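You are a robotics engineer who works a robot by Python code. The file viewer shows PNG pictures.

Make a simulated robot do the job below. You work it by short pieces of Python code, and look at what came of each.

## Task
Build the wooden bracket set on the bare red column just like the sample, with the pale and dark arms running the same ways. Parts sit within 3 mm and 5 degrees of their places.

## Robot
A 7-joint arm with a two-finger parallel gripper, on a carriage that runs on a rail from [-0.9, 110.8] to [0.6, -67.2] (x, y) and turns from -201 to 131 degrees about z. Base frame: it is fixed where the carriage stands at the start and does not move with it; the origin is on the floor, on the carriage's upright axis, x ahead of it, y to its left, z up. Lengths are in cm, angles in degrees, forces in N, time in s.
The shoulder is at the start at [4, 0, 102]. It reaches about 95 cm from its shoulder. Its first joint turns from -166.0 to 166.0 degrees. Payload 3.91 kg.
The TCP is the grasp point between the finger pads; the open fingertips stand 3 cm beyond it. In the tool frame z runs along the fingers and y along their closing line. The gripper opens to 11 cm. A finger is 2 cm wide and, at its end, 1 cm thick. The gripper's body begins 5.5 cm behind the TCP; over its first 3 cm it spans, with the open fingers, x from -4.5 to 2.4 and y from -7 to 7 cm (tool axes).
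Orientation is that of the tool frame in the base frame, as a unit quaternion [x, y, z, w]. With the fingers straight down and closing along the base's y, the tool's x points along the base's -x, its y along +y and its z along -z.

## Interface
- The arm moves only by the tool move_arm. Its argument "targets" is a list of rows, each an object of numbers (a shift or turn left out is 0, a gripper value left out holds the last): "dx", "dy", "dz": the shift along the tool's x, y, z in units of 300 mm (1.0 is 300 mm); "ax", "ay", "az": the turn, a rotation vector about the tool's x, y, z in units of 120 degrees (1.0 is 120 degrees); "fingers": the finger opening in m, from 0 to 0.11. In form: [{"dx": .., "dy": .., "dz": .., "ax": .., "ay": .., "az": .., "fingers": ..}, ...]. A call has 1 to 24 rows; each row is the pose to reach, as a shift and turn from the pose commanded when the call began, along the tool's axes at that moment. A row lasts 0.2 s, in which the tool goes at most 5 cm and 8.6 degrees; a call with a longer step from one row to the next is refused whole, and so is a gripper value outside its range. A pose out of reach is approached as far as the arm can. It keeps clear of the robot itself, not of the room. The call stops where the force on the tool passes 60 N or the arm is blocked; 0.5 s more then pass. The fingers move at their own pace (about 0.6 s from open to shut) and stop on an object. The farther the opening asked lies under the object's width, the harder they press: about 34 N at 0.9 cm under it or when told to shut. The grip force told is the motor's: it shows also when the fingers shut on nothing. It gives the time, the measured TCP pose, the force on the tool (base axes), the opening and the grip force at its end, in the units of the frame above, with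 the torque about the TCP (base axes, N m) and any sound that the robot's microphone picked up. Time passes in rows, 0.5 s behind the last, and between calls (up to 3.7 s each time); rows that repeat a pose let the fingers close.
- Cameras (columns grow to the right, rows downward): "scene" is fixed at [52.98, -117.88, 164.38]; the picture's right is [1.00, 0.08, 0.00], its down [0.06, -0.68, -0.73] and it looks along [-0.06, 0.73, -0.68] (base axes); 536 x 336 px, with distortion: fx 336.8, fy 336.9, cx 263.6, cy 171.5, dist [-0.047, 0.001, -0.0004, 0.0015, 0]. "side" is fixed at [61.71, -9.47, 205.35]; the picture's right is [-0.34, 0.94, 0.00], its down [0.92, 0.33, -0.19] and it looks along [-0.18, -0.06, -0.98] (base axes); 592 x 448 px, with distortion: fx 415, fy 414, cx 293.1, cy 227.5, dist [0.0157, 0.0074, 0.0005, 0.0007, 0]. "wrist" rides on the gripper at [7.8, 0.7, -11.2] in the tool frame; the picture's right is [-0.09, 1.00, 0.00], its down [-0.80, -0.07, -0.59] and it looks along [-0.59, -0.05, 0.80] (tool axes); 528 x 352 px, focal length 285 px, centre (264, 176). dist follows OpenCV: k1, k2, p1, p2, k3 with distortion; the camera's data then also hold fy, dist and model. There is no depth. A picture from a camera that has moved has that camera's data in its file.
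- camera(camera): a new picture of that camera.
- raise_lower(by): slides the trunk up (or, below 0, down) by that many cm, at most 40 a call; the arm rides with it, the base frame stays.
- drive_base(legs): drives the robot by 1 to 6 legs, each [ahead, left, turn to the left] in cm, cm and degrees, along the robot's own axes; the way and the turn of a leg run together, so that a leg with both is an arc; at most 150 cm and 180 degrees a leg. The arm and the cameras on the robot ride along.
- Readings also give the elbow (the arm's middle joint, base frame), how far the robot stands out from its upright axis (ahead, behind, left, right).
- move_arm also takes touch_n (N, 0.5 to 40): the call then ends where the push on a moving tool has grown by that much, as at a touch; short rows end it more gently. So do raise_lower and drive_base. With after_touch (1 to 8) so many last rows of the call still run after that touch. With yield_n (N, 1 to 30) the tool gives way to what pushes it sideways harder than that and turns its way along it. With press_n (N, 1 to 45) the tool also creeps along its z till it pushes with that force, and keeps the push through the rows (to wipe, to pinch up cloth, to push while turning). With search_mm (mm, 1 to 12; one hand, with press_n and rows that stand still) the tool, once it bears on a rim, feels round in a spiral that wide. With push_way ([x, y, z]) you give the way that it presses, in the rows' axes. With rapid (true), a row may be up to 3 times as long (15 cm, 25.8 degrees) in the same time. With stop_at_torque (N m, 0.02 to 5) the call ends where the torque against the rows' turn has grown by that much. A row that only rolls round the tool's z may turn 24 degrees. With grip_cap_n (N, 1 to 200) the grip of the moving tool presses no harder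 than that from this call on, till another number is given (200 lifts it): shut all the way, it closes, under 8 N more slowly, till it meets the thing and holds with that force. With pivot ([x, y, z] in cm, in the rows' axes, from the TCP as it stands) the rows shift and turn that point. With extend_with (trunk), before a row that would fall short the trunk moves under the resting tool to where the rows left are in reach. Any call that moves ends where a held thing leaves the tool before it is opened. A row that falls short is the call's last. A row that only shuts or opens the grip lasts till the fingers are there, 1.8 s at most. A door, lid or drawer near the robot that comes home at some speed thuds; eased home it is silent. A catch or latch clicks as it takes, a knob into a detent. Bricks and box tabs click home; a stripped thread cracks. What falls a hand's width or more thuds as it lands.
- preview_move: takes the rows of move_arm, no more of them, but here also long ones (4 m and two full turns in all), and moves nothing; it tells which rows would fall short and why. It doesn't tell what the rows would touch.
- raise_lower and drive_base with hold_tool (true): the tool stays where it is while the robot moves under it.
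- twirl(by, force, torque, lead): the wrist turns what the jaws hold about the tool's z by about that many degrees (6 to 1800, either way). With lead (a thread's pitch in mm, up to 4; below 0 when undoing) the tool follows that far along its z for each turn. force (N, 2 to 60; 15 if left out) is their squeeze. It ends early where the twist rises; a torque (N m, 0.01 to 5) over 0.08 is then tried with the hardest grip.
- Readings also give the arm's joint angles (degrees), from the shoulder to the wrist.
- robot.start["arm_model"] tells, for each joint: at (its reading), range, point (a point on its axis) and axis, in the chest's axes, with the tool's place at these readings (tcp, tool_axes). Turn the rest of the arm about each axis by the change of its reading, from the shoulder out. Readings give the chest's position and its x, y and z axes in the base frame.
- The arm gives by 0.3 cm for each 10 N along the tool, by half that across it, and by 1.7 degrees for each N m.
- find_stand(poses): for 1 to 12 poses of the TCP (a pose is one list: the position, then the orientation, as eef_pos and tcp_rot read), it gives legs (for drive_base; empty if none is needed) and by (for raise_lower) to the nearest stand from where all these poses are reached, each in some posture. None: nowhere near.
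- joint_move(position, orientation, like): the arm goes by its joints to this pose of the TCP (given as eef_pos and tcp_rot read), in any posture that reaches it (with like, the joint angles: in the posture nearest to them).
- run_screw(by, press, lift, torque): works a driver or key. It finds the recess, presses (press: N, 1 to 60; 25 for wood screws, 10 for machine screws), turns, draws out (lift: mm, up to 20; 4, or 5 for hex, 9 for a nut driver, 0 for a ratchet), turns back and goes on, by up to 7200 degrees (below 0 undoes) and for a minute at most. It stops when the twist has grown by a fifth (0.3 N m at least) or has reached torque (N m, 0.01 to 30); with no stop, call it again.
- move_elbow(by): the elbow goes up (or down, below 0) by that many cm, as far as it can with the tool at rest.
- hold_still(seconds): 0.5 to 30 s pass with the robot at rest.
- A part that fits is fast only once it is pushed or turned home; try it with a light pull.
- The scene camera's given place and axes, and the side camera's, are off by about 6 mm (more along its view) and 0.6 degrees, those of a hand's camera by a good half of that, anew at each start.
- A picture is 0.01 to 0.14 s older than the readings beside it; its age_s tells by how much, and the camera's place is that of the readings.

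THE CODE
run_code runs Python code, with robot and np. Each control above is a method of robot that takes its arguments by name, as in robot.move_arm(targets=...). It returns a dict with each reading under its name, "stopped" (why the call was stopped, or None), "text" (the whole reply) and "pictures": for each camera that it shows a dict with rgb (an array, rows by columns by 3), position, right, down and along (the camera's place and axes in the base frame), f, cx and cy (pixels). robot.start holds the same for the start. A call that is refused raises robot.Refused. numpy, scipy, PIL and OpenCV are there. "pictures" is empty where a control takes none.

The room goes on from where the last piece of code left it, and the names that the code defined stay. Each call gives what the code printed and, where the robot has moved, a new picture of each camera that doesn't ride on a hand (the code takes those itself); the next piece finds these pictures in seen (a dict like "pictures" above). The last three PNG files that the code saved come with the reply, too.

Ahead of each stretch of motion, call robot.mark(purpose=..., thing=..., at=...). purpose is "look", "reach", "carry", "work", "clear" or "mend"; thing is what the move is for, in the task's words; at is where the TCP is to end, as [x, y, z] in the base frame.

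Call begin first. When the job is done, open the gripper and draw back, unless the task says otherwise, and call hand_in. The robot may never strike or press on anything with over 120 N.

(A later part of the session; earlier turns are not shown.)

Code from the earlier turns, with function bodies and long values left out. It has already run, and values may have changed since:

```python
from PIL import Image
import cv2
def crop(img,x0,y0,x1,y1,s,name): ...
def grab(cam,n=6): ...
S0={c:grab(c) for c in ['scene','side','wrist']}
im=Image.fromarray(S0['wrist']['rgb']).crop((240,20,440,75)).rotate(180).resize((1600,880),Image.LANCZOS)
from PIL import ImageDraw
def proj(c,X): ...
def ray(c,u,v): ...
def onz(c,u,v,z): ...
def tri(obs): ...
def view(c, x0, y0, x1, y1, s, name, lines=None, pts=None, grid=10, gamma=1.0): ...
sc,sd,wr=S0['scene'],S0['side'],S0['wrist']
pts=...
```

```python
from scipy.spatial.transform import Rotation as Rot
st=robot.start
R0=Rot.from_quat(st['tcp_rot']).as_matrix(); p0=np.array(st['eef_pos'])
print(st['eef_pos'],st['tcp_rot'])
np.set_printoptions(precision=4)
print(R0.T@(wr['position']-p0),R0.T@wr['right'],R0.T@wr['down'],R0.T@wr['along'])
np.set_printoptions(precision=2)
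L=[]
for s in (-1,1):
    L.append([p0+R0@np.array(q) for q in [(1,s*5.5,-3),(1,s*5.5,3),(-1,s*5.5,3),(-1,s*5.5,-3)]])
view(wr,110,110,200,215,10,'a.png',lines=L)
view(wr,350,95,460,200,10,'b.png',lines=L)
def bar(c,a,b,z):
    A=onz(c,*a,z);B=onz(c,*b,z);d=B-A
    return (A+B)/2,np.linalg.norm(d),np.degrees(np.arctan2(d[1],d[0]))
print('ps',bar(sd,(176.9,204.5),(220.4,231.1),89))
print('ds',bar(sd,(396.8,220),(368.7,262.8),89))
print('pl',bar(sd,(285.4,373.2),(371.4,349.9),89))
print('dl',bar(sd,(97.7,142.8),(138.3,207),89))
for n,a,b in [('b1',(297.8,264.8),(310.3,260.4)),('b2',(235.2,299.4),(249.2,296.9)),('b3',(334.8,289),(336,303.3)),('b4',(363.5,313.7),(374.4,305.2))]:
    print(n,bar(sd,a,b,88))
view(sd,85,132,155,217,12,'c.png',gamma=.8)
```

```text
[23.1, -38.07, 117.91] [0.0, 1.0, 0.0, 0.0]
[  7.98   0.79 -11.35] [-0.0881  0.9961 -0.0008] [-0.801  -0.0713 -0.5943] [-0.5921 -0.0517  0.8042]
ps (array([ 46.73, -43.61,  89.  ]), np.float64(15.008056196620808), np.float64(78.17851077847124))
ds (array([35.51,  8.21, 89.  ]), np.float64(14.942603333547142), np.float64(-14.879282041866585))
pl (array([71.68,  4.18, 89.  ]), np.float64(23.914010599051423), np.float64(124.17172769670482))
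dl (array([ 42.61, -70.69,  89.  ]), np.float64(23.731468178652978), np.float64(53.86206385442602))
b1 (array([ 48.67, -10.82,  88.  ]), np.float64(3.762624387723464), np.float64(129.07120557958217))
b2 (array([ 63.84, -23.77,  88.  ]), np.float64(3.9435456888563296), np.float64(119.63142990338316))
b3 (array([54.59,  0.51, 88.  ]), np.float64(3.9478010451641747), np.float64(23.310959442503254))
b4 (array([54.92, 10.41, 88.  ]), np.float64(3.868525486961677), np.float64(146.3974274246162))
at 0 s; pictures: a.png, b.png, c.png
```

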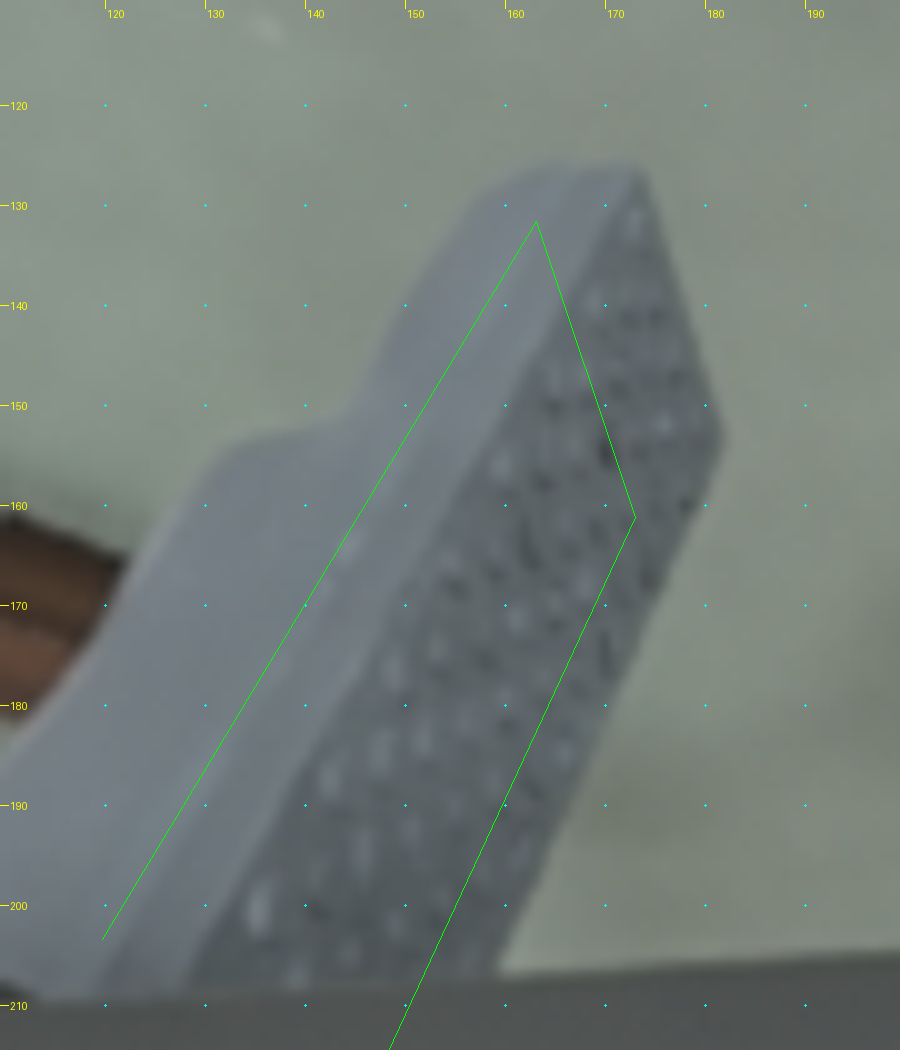

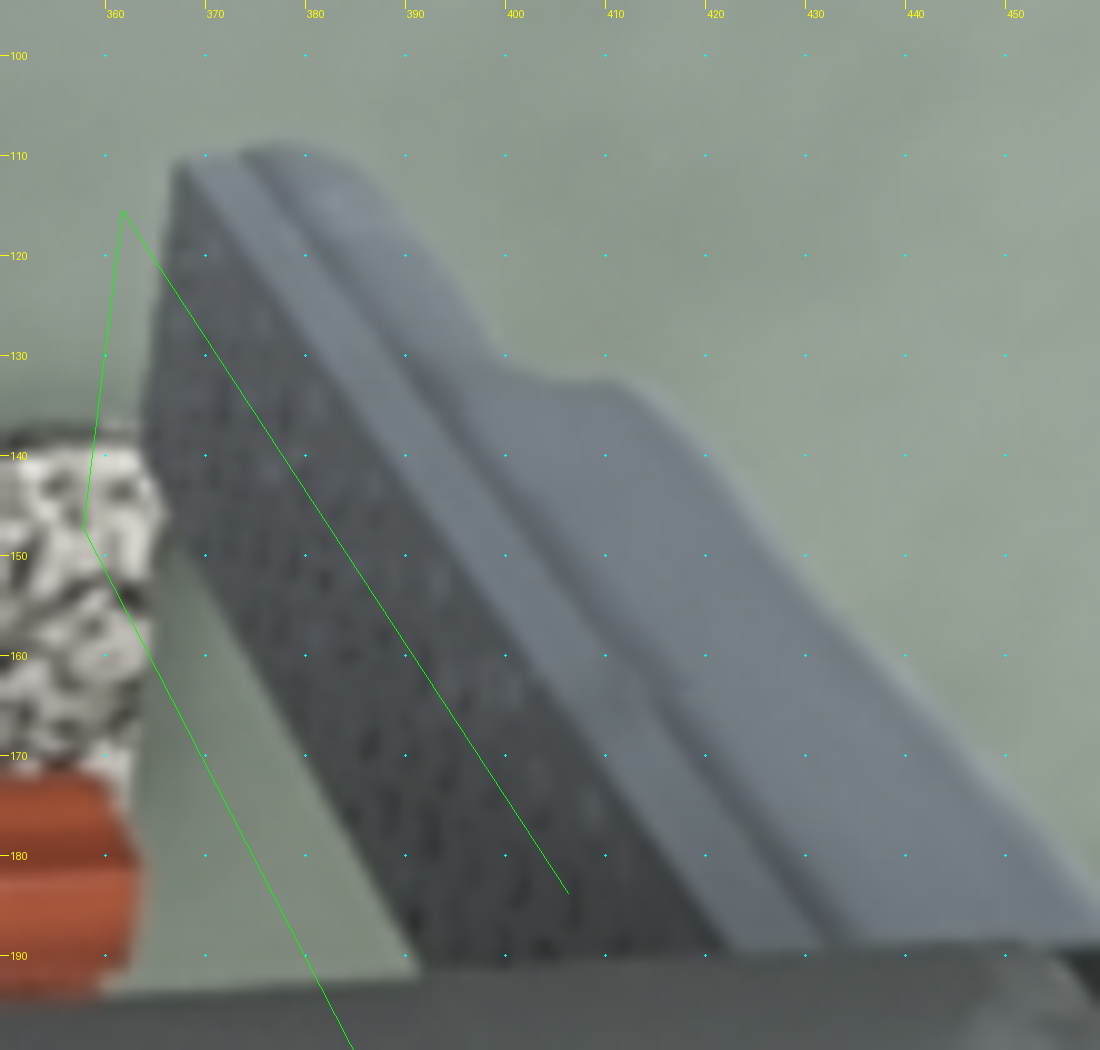

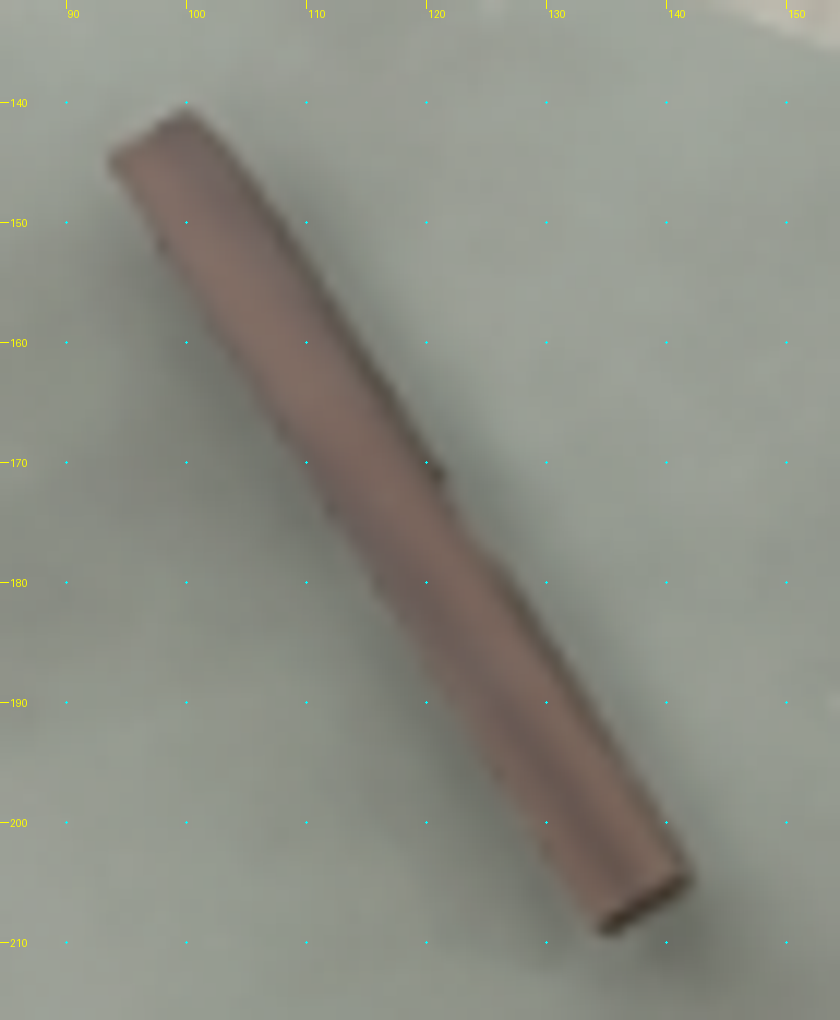

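```python
RD=Rot.from_quat([0,1,0,0])
def RY(yaw): return Rot.from_euler('z',yaw,degrees=True)*RD
CMD={'p':p0.copy(),'R':RY(0),'f':0.11}
LOG=[]
def mkrow(p,R,f=None):
    Rc=CMD['R']; d=Rc.inv().apply(np.array(p)-CMD['p'])/30; a=np.degrees((Rc.inv()*R).as_rotvec())/120
    r=dict(dx=float(d[0]),dy=float(d[1]),dz=float(d[2]),ax=float(a[0]),ay=float(a[1]),az=float(a[2]))
    if f is not None: r['fingers']=float(f)
    return r
def yawof(R):
    x=R.apply([-1,0,0]); return np.degrees(np.arctan2(x[1],x[0]))
def plan(wps,f=None,v=4.0,w=7.5,rad=4.0,nmin=2,fspan=(0,1)):
    # wps: [(pos,Rot)], corners rounded, eased at both ends
    Ps=[CMD['p']]+[np.array(p,float) for p,_ in wps]
    Vs=[np.zeros(3)]+[np.degrees((R*CMD['R'].inv()).as_rotvec()) for _,R in wps]
    Q=np.array([np.r_[p/v,a/w] for p,a in zip(Ps,Vs)])
    nrm=lambda d:np.maximum(np.linalg.norm(d[...,:3],axis=-1),np.linalg.norm(d[...,3:],axis=-1))
    path=[Q[0]]
    for i in range(1,len(Q)-1):
        a=Q[i-1]-Q[i];b=Q[i+1]-Q[i]
        A=Q[i]+a*min(.5,rad/v/max(nrm(a),1e-6));B=Q[i]+b*min(.5,rad/v/max(nrm(b),1e-6))
        for t in np.linspace(0,1,12): path.append((1-t)**2*A+2*t*(1-t)*Q[i]+t*t*B)
    path.append(Q[-1]); path=np.array(path)
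    s=np.r_[0,np.cumsum(nrm(np.diff(path,axis=0)))]+np.arange(len(path))*1e-9
    n=nmin
    while True:
        k=np.arange(n); wt=np.minimum(1,np.minimum(k+.8,n-k-.4)/2.5)
        if s[-1]*wt.max()/wt.sum()<=wt.max() : break
        n+=1
    ss=np.cumsum(wt)/wt.sum()*s[-1]
    out=[]
    for i,si in enumerate(ss):
        q=np.array([np.interp(si,s,path[:,j]) for j in range(6)])
        t=np.clip((si/s[-1]-fspan[0])/(fspan[1]-fspan[0]),0,1)
        out.append((q[:3]*v,Rot.from_rotvec(np.radians(q[3:]*w))*CMD['R'],None if f is None else CMD['f']+(f-CMD['f'])*t))
    return out
def report(r):
    R=Rot.from_quat(r['tcp_rot'])
    print('t',r['time'],'stop',r['stopped'],'pos',r['eef_pos'],'err',np.array(r['eef_pos'])-CMD['p'],'roterr',np.degrees((R*CMD['R'].inv()).as_rotvec()),'F',r['contact_force'],'T',r['ft_torque'],'open',r['opening'],r['finger_force'],'\n  q',r['joint angles'],{k:v for k,v in r.items() if 'sound' in k or 'heard' in k})
def run(poses,quiet=False,**kw):
    global LAST
    for i in range(0,len(poses),24):
        ch=poses[i:i+24]
        r=robot.move_arm(targets=[mkrow(*q) for q in ch],**kw)
        LAST=r
        if r['stopped'] or 'press_n' in kw or 'yield_n' in kw:
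            CMD['p']=np.array(r['eef_pos'],float); CMD['R']=Rot.from_quat(r['tcp_rot']) if ('yield_n' in kw or (ch[-1][1]*CMD['R'].inv()).magnitude()>1e-4) else CMD['R']
            print(r['text']); LOG.append((None,r)); return r
        CMD['p']=np.array(ch[-1][0],float);CMD['R']=ch[-1][1]
        if ch[-1][2] is not None: CMD['f']=ch[-1][2]
        LOG.append((dict(CMD),r))
    if not quiet: report(r)
    return r
def prev(poses):
    r=robot.preview_move(targets=[mkrow(*q) for q in poses]); print(r['text']); return r
SH=[]
def snap(tag,n=5):
    c=grab('wrist',n); c['tag']=tag; c['cp']=CMD['p'].copy(); c['cR']=CMD['R']; c['mp']=np.array(LAST['eef_pos']); c['mR']=Rot.from_quat(LAST['tcp_rot']); c['open']=LAST['opening']; c['r']={k:v for k,v in LAST.items() if k!='pictures'}
    SH.append(c); print('snap',len(SH)-1,tag); return c
LAST=st
snap('start')
ps=np.array([46.6,-43.4]); a=np.radians(78.2); g1=ps+4.9*np.array([np.cos(a),np.sin(a)])
prev([([*g1,104],RY(78.2),None),([*g1,89],RY(78.2),None),([*g1,101],RY(78.2),None),([47.6,-22.8,101],RY(90.5),None),([40,7,105],RY(-15),None),([40,7,89],RY(-15),None)])
def pose(p,y): return list(map(float,p))+list(map(float,RY(y).as_quat()))
A=[pose([*g1,89],78),pose([47.6,-22.8,97],90),pose([40,7,89],-15),pose([63.8,-23.8,89],30),pose([54.9,10.4,89],56),pose([54.6,.5,89],-67)]
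print(robot.find_stand(poses=A)['text'])
print(robot.find_stand(poses=A+[pose([73,2,89],-56),pose([73,2,100],-56)])['text'])
print(robot.find_stand(poses=A+[pose([73,2,89],-56),pose([73,2,96],-56),pose([44.1,-68.7,89],54),pose([44.1,-68.7,96],54)])['text'])
```

```text
snap 0 start
every row is in reach
legs: [[0.06, -6.67, 0.0]]
by: 0.0
legs: []
by: 10.0
legs: None
by: None
at 0 s; pictures: scene, side
```

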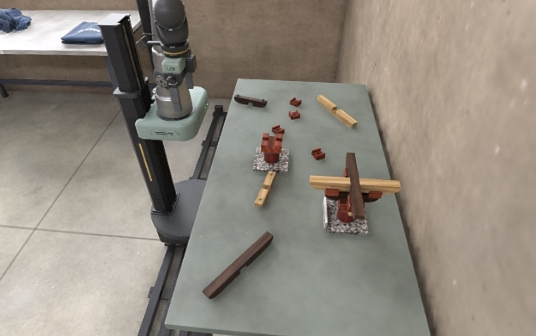

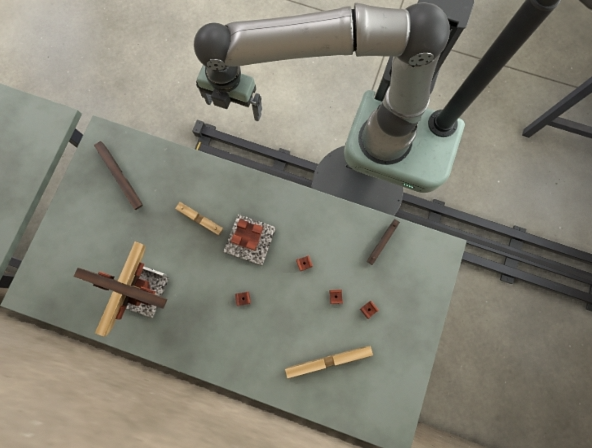

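```python
for p,y in [([*g1,89],78),([47.6,-22.8,97],90),([40,7,89],-15),([63.8,-23.8,89],30),([54.9,10.4,89],56),([54.6,.5,89],-67),([48.7,-10.8,89],39),([73,2,89],-56),([73,2,100],-56),([44.1,-68.7,89],54),([47.6,-33.3,100],-90),([47.6,-33.3,100],90),([42,-27.7,100],0)]:
    print(p,y,robot.find_stand(poses=[pose(p,y)])['text'].replace('\n',' '),end=' | ')
    prev([([p[0],p[1],105],RY(y),None),(p,RY(y),None)])
```

```text
[np.float64(47.60203065402477), np.float64(-38.60354979506774), 89] 78 legs: [] by: 0.0 | every row is in reach
[47.6, -22.8, 97] 90 legs: [] by: 0.0 | every row is in reach
[40, 7, 89] -15 legs: [] by: 0.0 | every row is in reach
[63.8, -23.8, 89] 30 legs: [[0.13, -15.32, 0.0]] by: 0.0 | every row is in reach
[54.9, 10.4, 89] 56 legs: [] by: 0.0 | every row is in reach
[54.6, 0.5, 89] -67 legs: [] by: 0.0 | every row is in reach
[48.7, -10.8, 89] 39 legs: [] by: 0.0 | every row is in reach
[73, 2, 89] -56 legs: [] by: 0.0 | every row is in reach
[73, 2, 100] -56 legs: [] by: 10.0 | every row is in reach
[44.1, -68.7, 89] 54 legs: [[0.25, -28.98, 0.0]] by: 0.0 | would fall short: row 1, 2 (row 1: the arm is stretched; short by 10.9 cm and 15.0 degrees; no clear posture reaches the last pose from here; with extend_with the robot looks for a place from which the rows are in reach)
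[47.6, -33.3, 100] -90 legs: [] by: 0.0 | every row is in reach
[47.6, -33.3, 100] 90 legs: [] by: 0.0 | every row is in reach
[42, -27.7, 100] 0 legs: [] by: 0.0 | every row is in reach
at 0 s; pictures: scene, side
```

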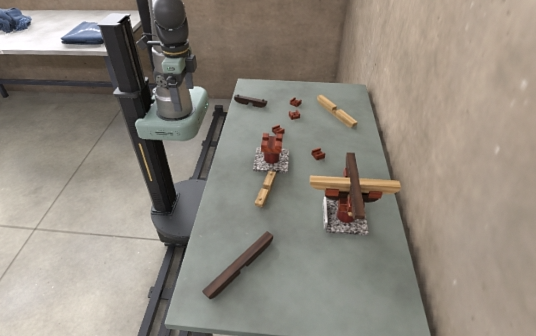

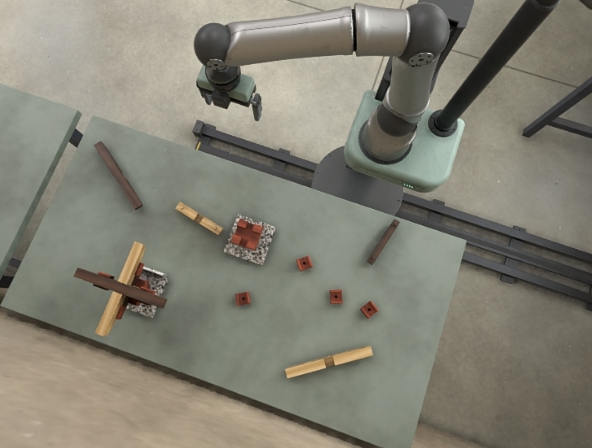

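```python
robot.mark(purpose='reach',thing='short pale arm',at=[float(g1[0]),float(g1[1]),89.3])
run(plan([([38,-37,115],RY(40))],f=0.09)); snap('w1')
run(plan([([47.3,-37.5,109],RY(78.2))],f=0.07)); snap('w2')
view(SH[1],0,0,528,230,3,'a.png',grid=20); view(SH[2],0,0,528,230,3,'b.png',grid=20)
print(LAST['text'])
```

```text
t 2.1 stop None pos [37.81, -36.99, 114.92] err [-0.19  0.01 -0.08] roterr [ 0.33 -0.24 -0.01] F [-0.1, 0.8, 0.2] T [0.0, 0.0, -0.01] open 9.01 0.0 
  q [17.5, 19.3, -40.1, 83.4, 12.7, 82.0, -97.9] {}
snap 1 w1
t 4.2 stop None pos [47.18, -37.3, 108.83] err [-0.12  0.2  -0.17] roterr [ 0.07 -0.09 -0.13] F [0.2, 0.6, 0.5] T [-0.01, 0.01, -0.02] open 7.02 0.0 
  q [21.3, 30.6, -30.7, 74.8, 15.4, 78.5, -129.5] {}
snap 2 w2
time: 4.2
eef_pos: [47.18, -37.3, 108.83]
tcp_rot: [-0.63, 0.777, 0.0, 0.001]
contact_force: [0.2, 0.6, 0.5]
ft_torque: [-0.01, 0.01, -0.02]
opening: 7.02
finger_force: 0.0
joint angles: [21.3, 30.6, -30.7, 74.8, 15.4, 78.5, -129.5]
elbow: [23.87, -9.62, 132.91]
joints allow a turn about the tool's z of: [330.0, -50.0]
trunk travel left (down, up): [-46.5, 12.5]
robot x, y, heading: [0.43, -0.23, 0.3]
stands out: [53.2, 20.9, 131.9, 88.3]
chest position: [0.06, -0.02, 101.95]
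chest axes: [[1.0, 0.0, 0.0], [0.0, 1.0, 0.0], [0.0, 0.0, 1.0]]
at 4 s; pictures: scene, side, a.png, b.png
```

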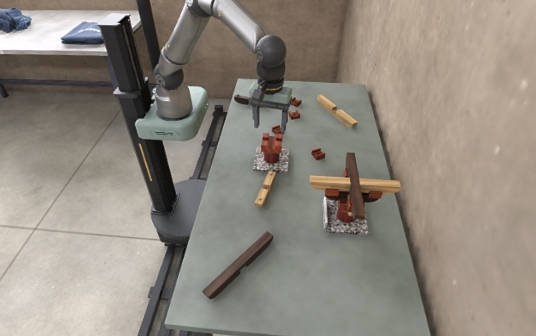

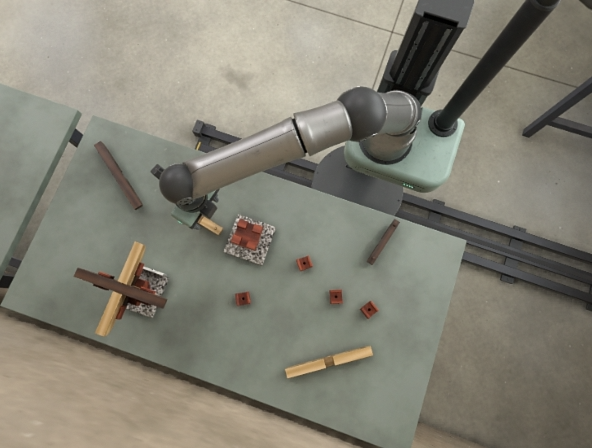

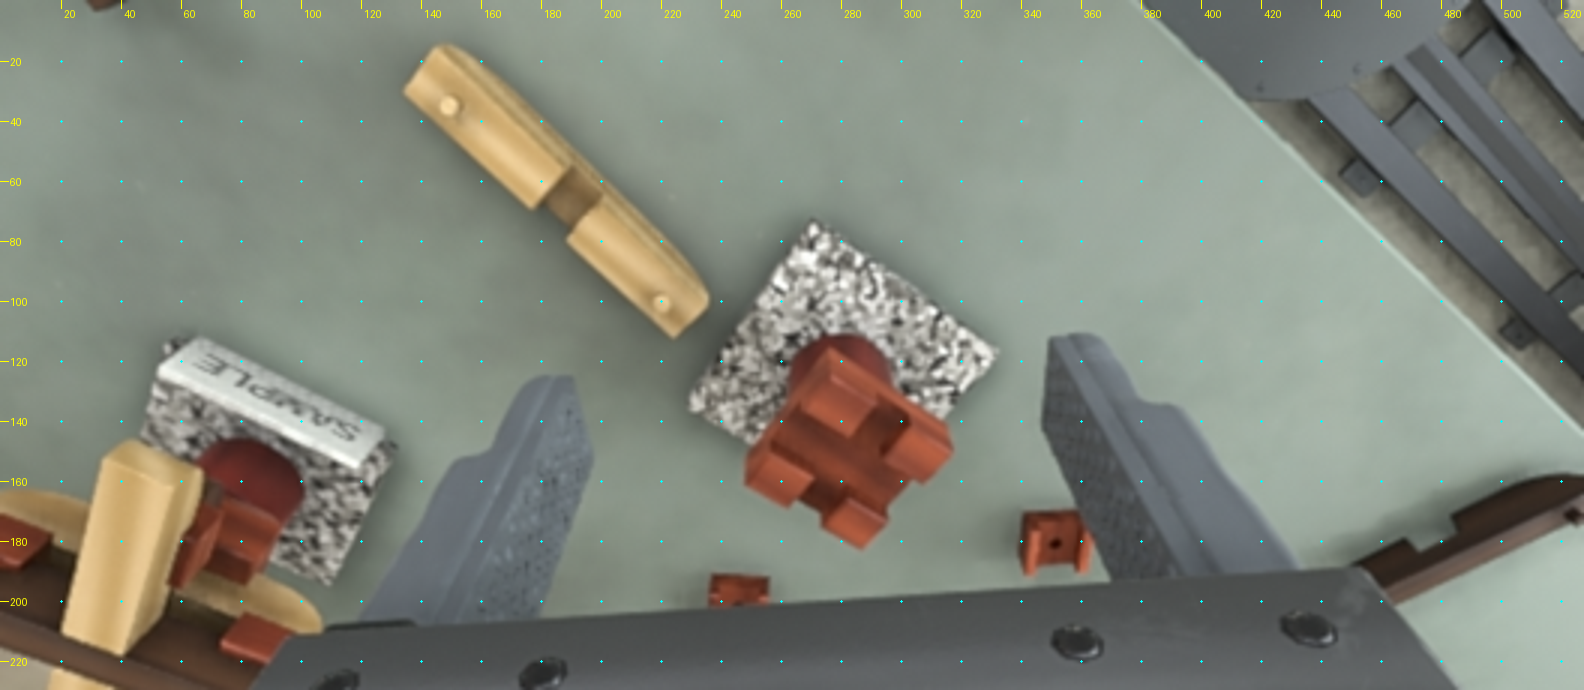

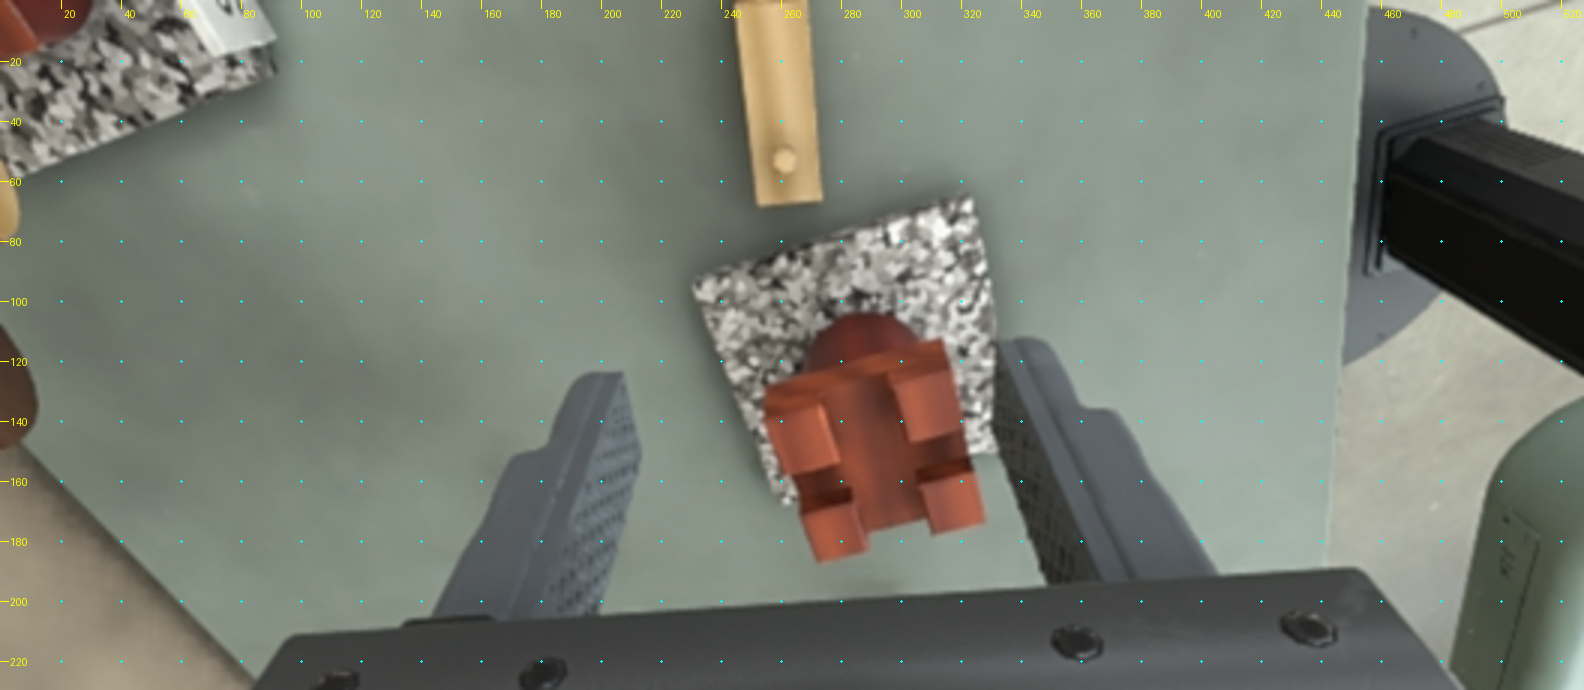

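```python
np.set_printoptions(precision=4)
for c in SH:
    Rm=c['mR'].as_matrix(); print(Rm.T@(c['position']-c['mp']),Rm.T@c['right'],Rm.T@c['along'])
np.set_printoptions(precision=2)
view(SH[1],220,65,340,190,11,'a.png',gamma=.8); view(SH[2],222,40,342,195,9,'b.png',gamma=.8); view(SH[1],125,8,245,120,11,'c.png')
```

```text
[  7.98   0.79 -11.35] [-0.0881  0.9961 -0.0008] [-0.5921 -0.0517  0.8042]
[  7.7849   0.7419 -11.3636] [-0.0856  0.9964 -0.0018] [-0.5917 -0.0493  0.8046]
[  7.7899   0.7072 -11.533 ] [-0.0869  0.9963  0.0018] [-0.5898 -0.0528  0.8058]
at 4 s; pictures: a.png, b.png, c.png
```

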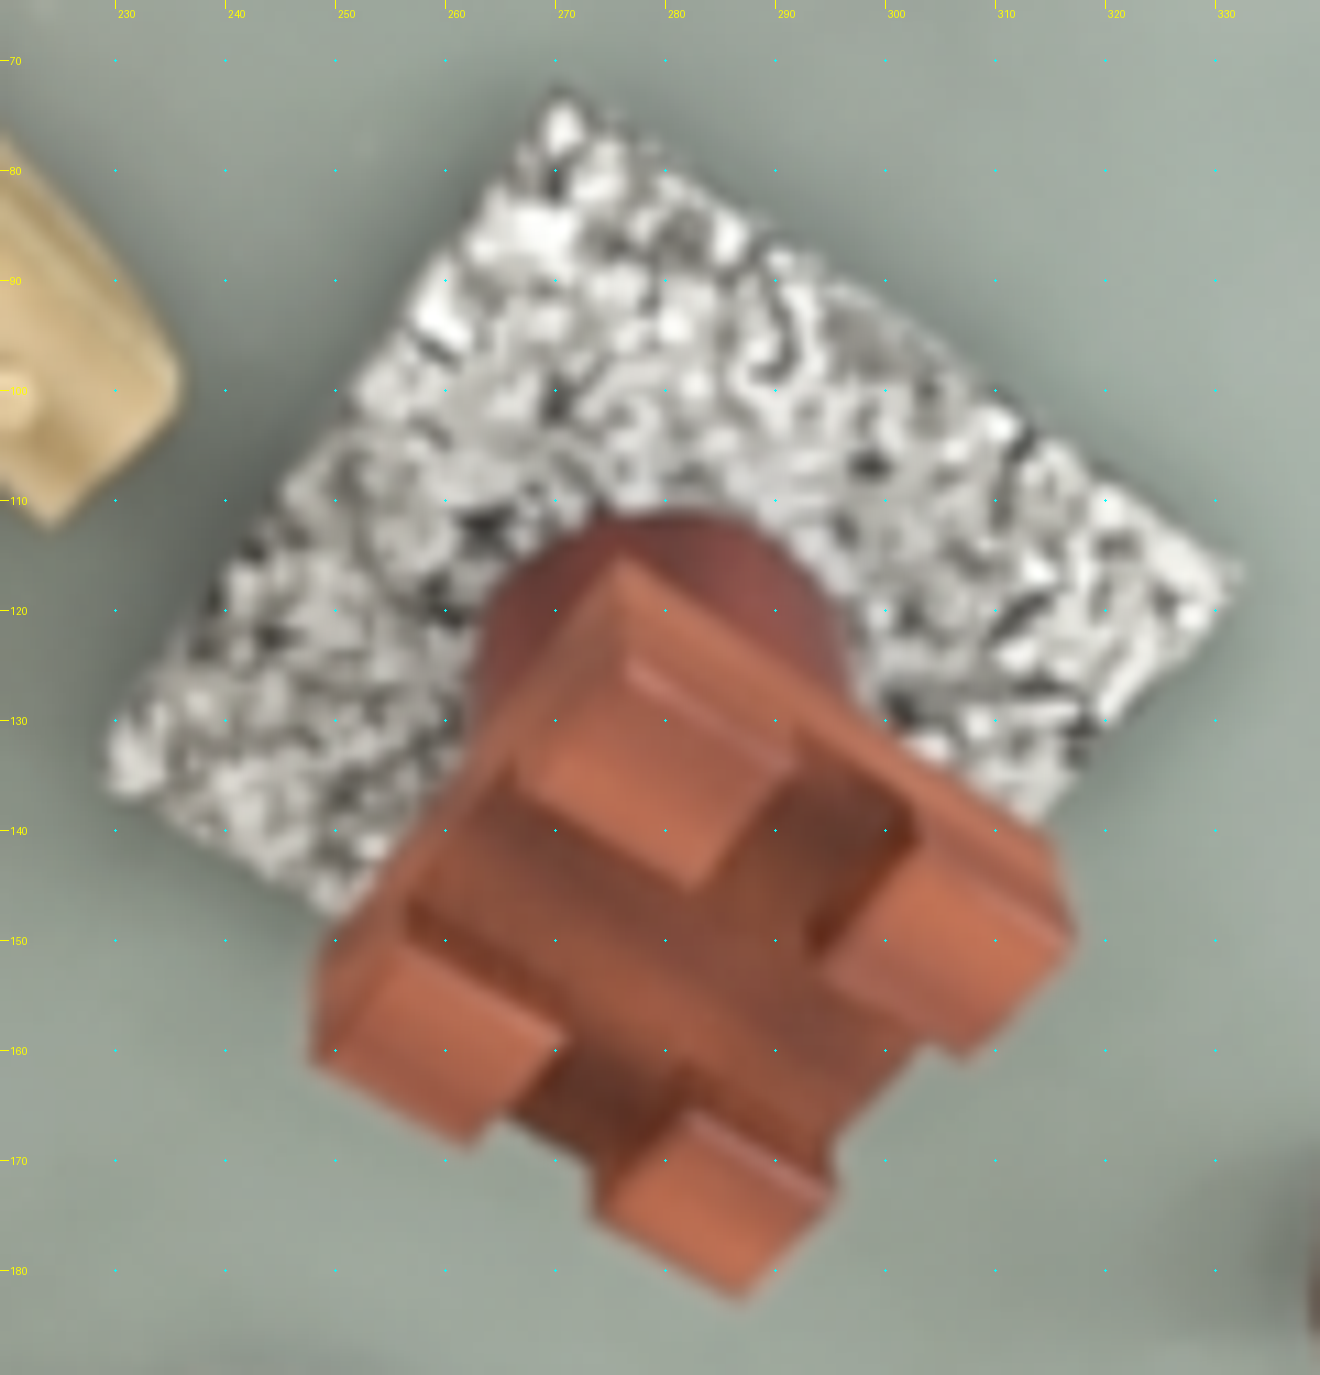

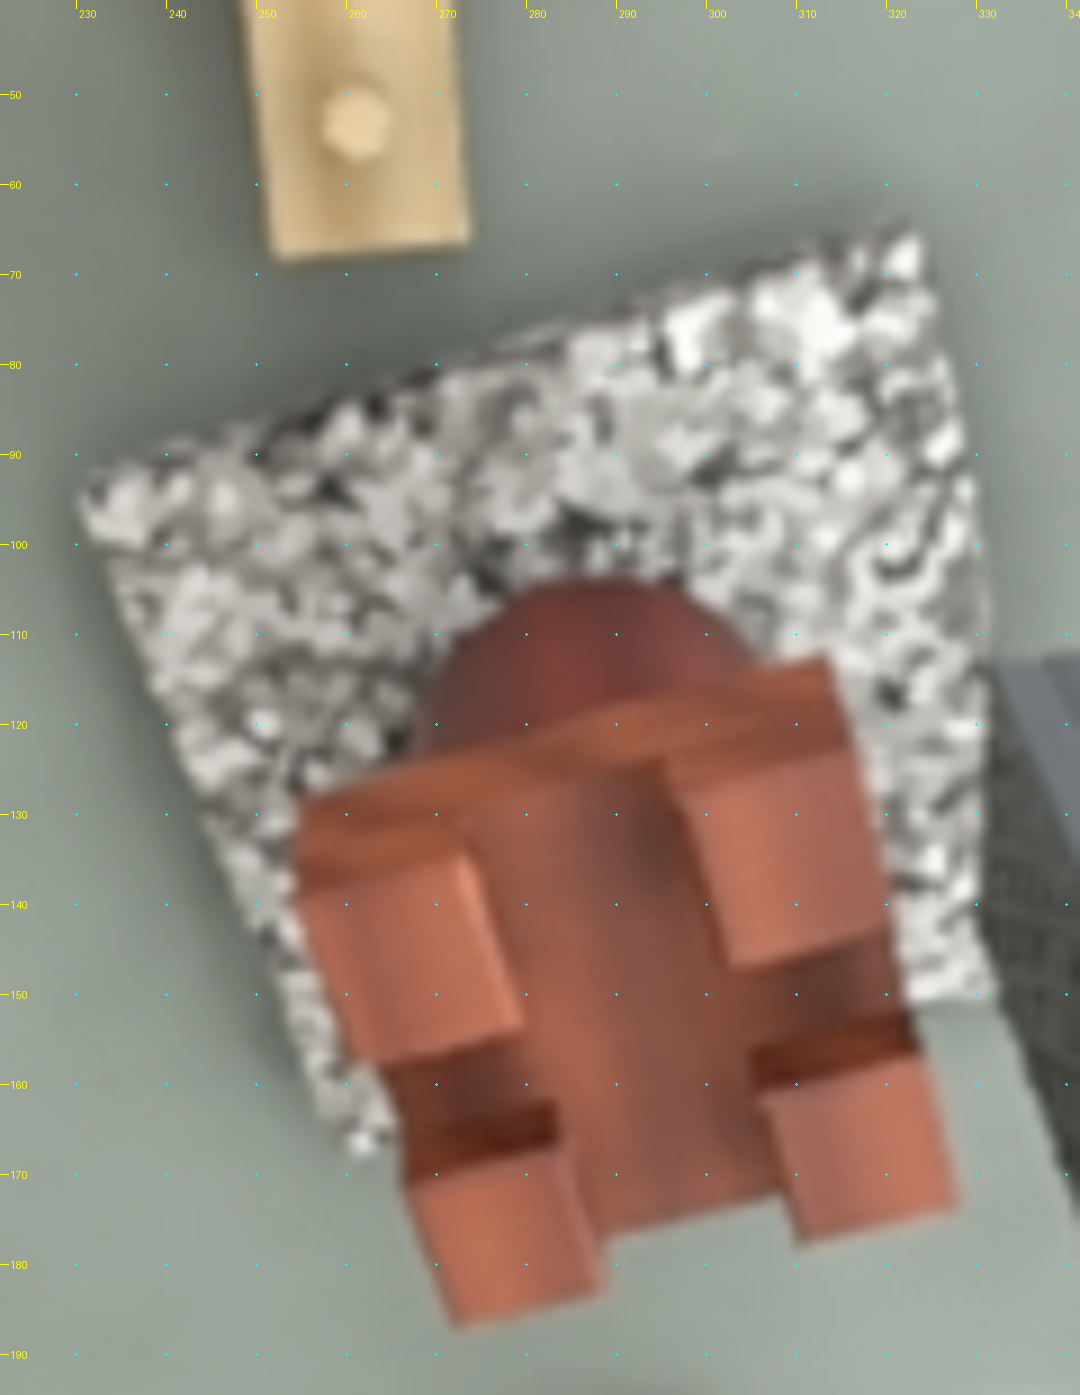

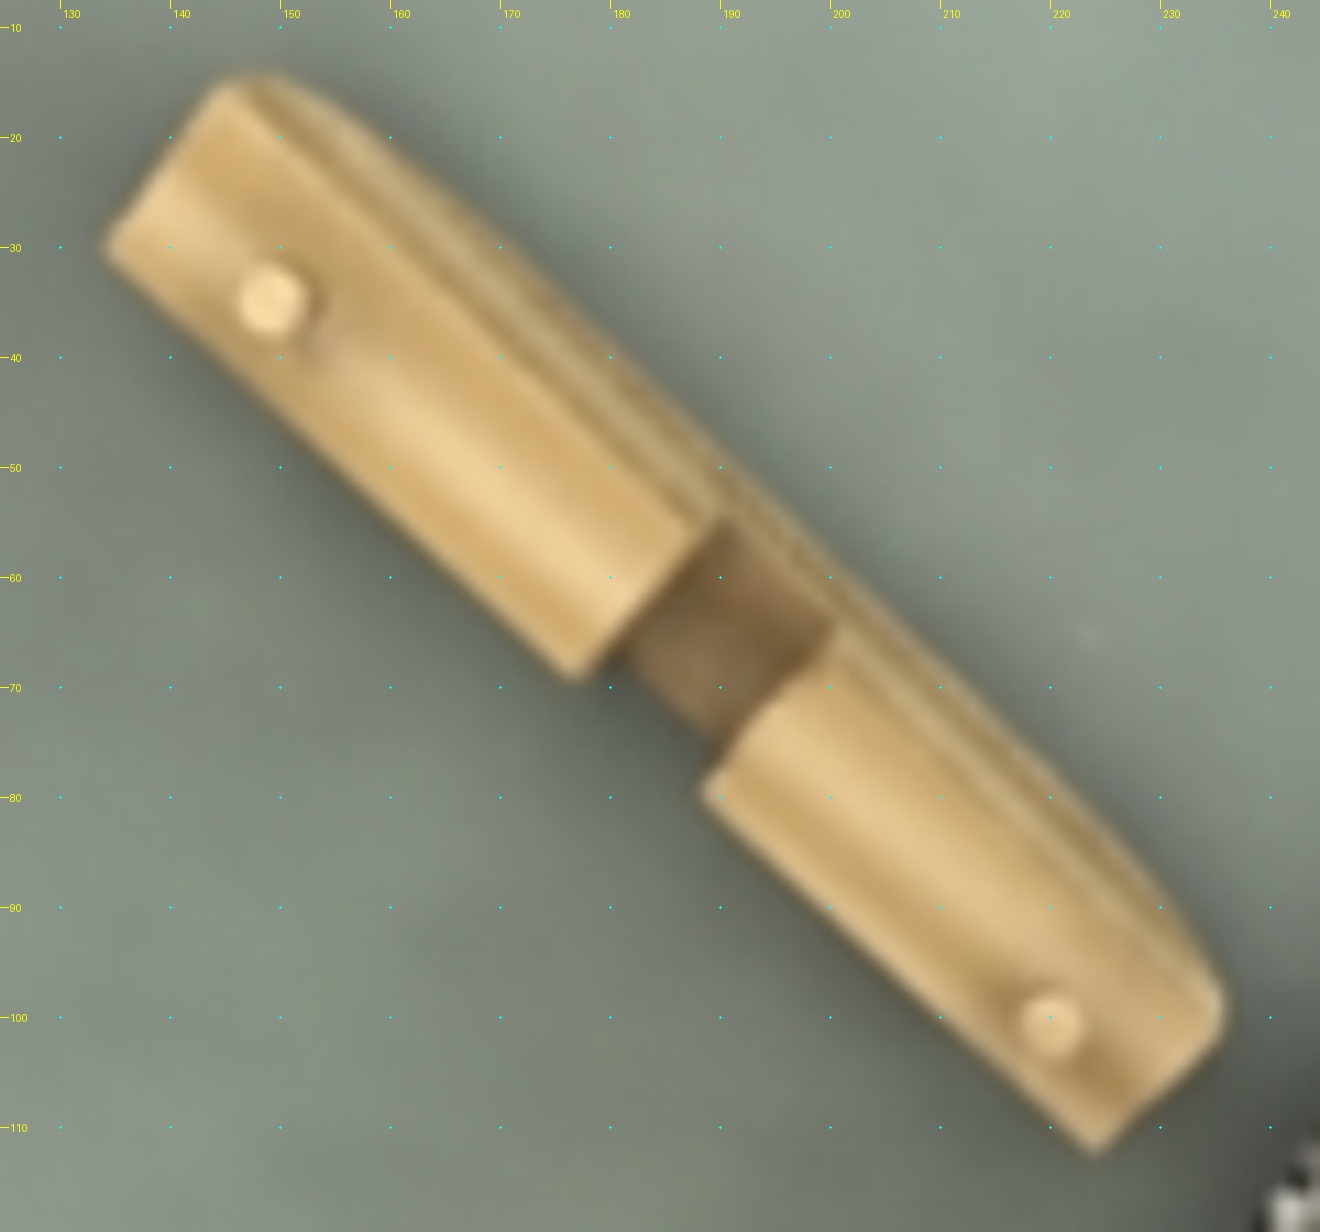

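```python
from scipy.optimize import least_squares
from scipy import ndimage as ndi
PV={};PP={}
def par(n,v,s): PV[n]=np.atleast_1d(np.array(v,float)).copy(); PP[n]=(PV[n].copy(),np.broadcast_to(np.array(s,float),PV[n].shape).copy())
def cR(c): return Rot.from_matrix(np.stack([c['right'],c['down'],c['along']],1))
MR=Rot.concatenate([c['mR'].inv()*cR(c) for c in SH]).mean(); MP=np.array([7.83,.72,-11.24])
def fused(c):
    if 'fp' not in c:
        R1=cR(c)*MR.inv(); Rf=Rot.concatenate([R1,c['mR'],c['cR']]).mean(weights=[1,1,.5])
        p1=c['position']-Rf.apply(MP); c['fp']=(p1*.8+c['mp'])/1.8; c['fR']=Rf
    return c['fp'],c['fR']
def rv(a): return cv2.Rodrigues(np.radians(np.array(a,float)))[0]
MRm=MR.as_matrix()
def toolpose(i,V):
    p,R=fused(SH[i]); d=V['s%d'%i]
    if 'fRm' not in SH[i]: SH[i]['fRm']=R.as_matrix()
    return p+d[:3],rv(d[3:])@SH[i]['fRm']
FIX={'scene':('scene',sc),'side':('side',sd)}
def cam(i,V=None):
    V=V or PV
    if isinstance(i,str):
        k,c=FIX[i]; d=V[k]; 
        if 'Rm' not in c: c['Rm']=cR(c).as_matrix()
        R=rv(d[3:])@c['Rm']; p=c['position']+d[:3]
    else:
        c=SH[i]; tp,tR=toolpose(i,V); d=V['mount']; R=tR@rv(d[3:])@MRm; p=tp+tR@(MP+d[:3])
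    o=dict(c); o.update(position=p,right=R[:,0],down=R[:,1],along=R[:,2],cx=c['cx']-.5,cy=c['cy']-.5); return o
def addsnap(i): par('s%d'%i,np.zeros(6),[.06]*3+[.1]*3)
par('mount',np.zeros(6),[.35]*3+[.35]*3); par('scene',np.zeros(6),[.8]*3+[.6]*3); par('side',np.zeros(6),[.8]*3+[.6]*3)
for i in range(3): addsnap(i)
par('table',85.7,3); par('cap',[47.6,-27.7,95.5,0],[3,3,3,5]); par('capd',[3.5,1.35,1.0,1.6,3],.5)
par('ps',[46.6,-43.4,88.8,78],[3,3,3,5]); par('psd',[7.4,1.2,.95,5.6,.6],.5)
par('fing',[.92,3.0,0],[.1,.08,.03])
def rz(a): a=np.radians(a); return np.array([[np.cos(a),-np.sin(a),0],[np.sin(a),np.cos(a),0],[0,0,1]])
def W4(q,X): return np.array(X,float)@rz(q[3]).T+q[:3]
OBS=[]
def ob(i,fn,uv,s=.5): OBS.append((i,fn,np.array(uv,float),s))
def capf(spec):
    code=compile('['+spec+']','','eval')
    return lambda V,i: W4(V['cap'],eval(code,dict(zip(['H','a','b','d','h'],V['capd']))))
def psf(spec):
    code=compile('['+spec+']','','eval')
    return lambda V,i: W4(V['ps'],eval(code,dict(zip(['L','w','n','p','h'],V['psd']))))
def fingf(V,i):
    tp,tR=toolpose(i,V); w,z,e=V['fing']; o=SH[i]['open']/2+e
    return tp+np.array([(w,-o,z),(-w,-o,z),(w,o,z),(-w,o,z)])@tR.T
ob(1,capf('(-H,-H,0),(-H,H,0),(H,H,0),(H,-H,0),(-a,-b,0),(-a,H,0),(H,-b,0),(H,b,0),(a,H,0),(-H,-H,-h),(-H,H,-h),(-a,H,-d),(a,H,-d)'),[(276.3,124),(317.7,149.8),(286.8,183.3),(247.5,161),(282.3,145.6),(307,161.5),(262,169.3),(273,175.3),(296,173.3),(276,114.5),(314.7,139.7),(303.5,159.3),(295.3,168.3)])
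ob(2,capf('(H,-H,0),(-H,-H,0),(-H,H,0),(H,H,0),(a,H,0),(-a,H,0),(-a,-b,0),(a,-b,0),(-H,-H,-h),(H,-H,-h),(a,H,-d),(-a,H,-d)'),[(254,139),(317,122.3),(328.4,174),(272,187.7),(289.3,183.4),(310.3,178.3),(303,147.5),(279.7,153.7),(313.7,112),(254.7,128.3),(288.7,177.3),(308.3,172.3)])
ob(0,capf('(-H,-H,0),(-H,H,0),(-H,-H,-h),(-H,H,-h),(-H,-b,-d),(-H,b,-d)'),[(318.2,185),(363.6,181),(317.3,174.3),(359.5,171.5),(335.3,179),(347,178.3)],.7)
ob('scene',capf('(-H,-H,0),(-H,H,0),(H,-H,0),(H,H,0)'),[(260.8,144.5),(262.6,132.3),(281.2,146),(282,133.3)])
ob('side',capf('(-H,-H,0),(-H,H,0),(H,-H,0),(H,H,0)'),[(239.3,218.3),(262.7,225.8),(230.4,241.7),(254.7,249.8)])
sp='(-L,w,0),(-L,-w,0),(L,w,0),(L,-w,0)'
ob('scene',psf(sp),[(254.3,201),(262.3,203.3),(268.2,170.3),(275.7,171.7)])
ob('side',psf(sp),[(179.3,201),(174.5,208),(222.5,227.3),(218.3,235)])
ob(0,psf(sp+',(-n,-w,0),(n,-w,0),(-p,0,h),(p,0,h)'),[(206.3,169.5),(206.3,179.6),(288.2,177),(286.5,187.4),(242,183.2),(251.7,184),(215,178),(277.4,182.7)])
ob(1,psf(sp+',(-n,-w,0),(n,-w,0),(-p,0,h),(p,0,h)'),[(145.3,14.5),(133.5,30.3),(236,101),(224,112.8),(176.7,70),(187.8,79.7),(149,35),(220,100.7)])
ob(2,psf('(L,-w,0),(L,w,0),(p,0,h)'),[(251.8,68.7),(273.9,66.6),(261.2,53.3)])
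ob(0,fingf,[(173.8,126),(182,153.5),(367,110.3),(363.3,139)])
EOBS=[]
def solve(names,obs=None,eobs=None,show=True):
    obs=OBS if obs is None else obs; eobs=EOBS if eobs is None else eobs
    idx=np.cumsum([0]+[len(PV[n]) for n in names])
    def unpack(x):
        V=dict(PV)
        for k,n in enumerate(names): V[n]=x[idx[k]:idx[k+1]]
        return V
    rob=lambda r,c:np.sign(r)*c*np.sqrt(np.log1p((r/c)**2))
    def res(x):
        V=unpack(x); C={}; out=[]
        for i,fn,uv,s in obs:
            if i not in C: C[i]=cam(i,V)
            out.append(rob(((proj(C[i],fn(V,i))-uv)/s).ravel(),4))
        for i,fn,uv,nn,s in eobs:
            if i not in C: C[i]=cam(i,V)
            out.append(rob(((proj(C[i],fn(V,i))-uv)*nn).sum(1),.6)/s)
        for n in names: out.append((V[n]-PP[n][0])/PP[n][1])
        return np.concatenate(out)
    x0=np.concatenate([PV[n] for n in names])
    r=least_squares(res,x0,method='lm',max_nfev=25*len(x0),xtol=1e-6,ftol=1e-6)
    sg=np.sqrt(np.diag(np.linalg.inv(r.jac.T@r.jac)))
    PV.update({n:v.copy() for n,v in unpack(r.x).items()})
    if show:
        print('cost',round(2*r.cost,1),'n',len(r.fun))
        for k,n in enumerate(names):
            if show is True or n in show: print(' ',n,PV[n],'+-',sg[idx[k]:idx[k+1]])
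solve(['mount','scene','side','s0','s1','s2','cap','capd','ps','psd','fing'])
```

```text
cost 93.7 n 197
  mount [ 0.07 -0.44 -0.68 -0.12  0.01  0.04] +- [0.07 0.06 0.11 0.17 0.2  0.14]
  scene [-0.28 -0.66 -0.12 -0.09 -0.09  0.58] +- [0.62 0.58 0.68 0.32 0.4  0.28]
  side [-0.23 -0.48 -0.76  0.23 -0.01 -0.17] +- [0.63 0.59 0.62 0.3  0.33 0.31]
  s0 [-0.01  0.01 -0.   -0.    0.01 -0.  ] +- [0.06 0.06 0.06 0.09 0.09 0.09]
  s1 [ 0.01  0.03 -0.    0.03 -0.02  0.03] +- [0.05 0.05 0.05 0.09 0.09 0.09]
  s2 [-0.   -0.03  0.01 -0.03  0.01 -0.  ] +- [0.05 0.05 0.05 0.09 0.1  0.09]
  cap [ 47.12 -27.73  94.4    0.29] +- [0.07 0.09 0.19 0.23]
  capd [3.39 1.23 0.93 1.14 2.67] +- [0.02 0.02 0.03 0.06 0.07]
  ps [ 46.48 -43.47  87.69  78.21] +- [0.09 0.09 0.24 0.23]
  psd [7.51 1.26 0.91 5.79 0.7 ] +- [0.04 0.02 0.04 0.04 0.09]
  fing [ 0.92  3.03 -0.01] +- [0.02 0.08 0.03]
at 4 s; pictures: none, as the robot has not moved
```

```python
q=PV['ps']; g1=W4(q,[4.8,0,0]); print(g1)
robot.mark(purpose='reach',thing='short pale arm',at=[float(g1[0]),float(g1[1]),88.7])
run(plan([([g1[0],g1[1],95],RY(78.2))],f=0.05)); snap('above ps'); addsnap(3)
def box_edges(x0,x1,y0,y1,z0,z1):
    E=[]
    for y in (y0,y1):
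        for z in (z0,z1): E.append([(x0,y,z),(x1,y,z)])
    for x in (x0,x1):
        for z in (z0,z1): E.append([(x,y0,z),(x,y1,z)])
        for y in (y0,y1): E.append([(x,y,z0),(x,y,z1)])
    return E
L,w,n,p,h=PV['psd']
view(cam(3),150,0,400,215,6,'a.png',lines=[W4(q,e) for e in box_edges(n,L,-w,w,0,0)],pts=np.r_[fingf(PV,3),W4(q,[(p,0,h)])])
```

```text
[ 47.46 -38.77  87.69]
t 5.8 stop None pos [47.45, -38.88, 95.17] err [-0.01 -0.11  0.17] roterr [ 0.16 -0.02  0.03] F [-0.3, 0.5, 0.0] T [-0.01, 0.03, 0.02] open 5.09 0.1 
  q [23.4, 38.6, -28.1, 84.7, 19.5, 61.8, -133.7] {}
snap 3 above ps
at 6 s; pictures: scene, side, a.png
```

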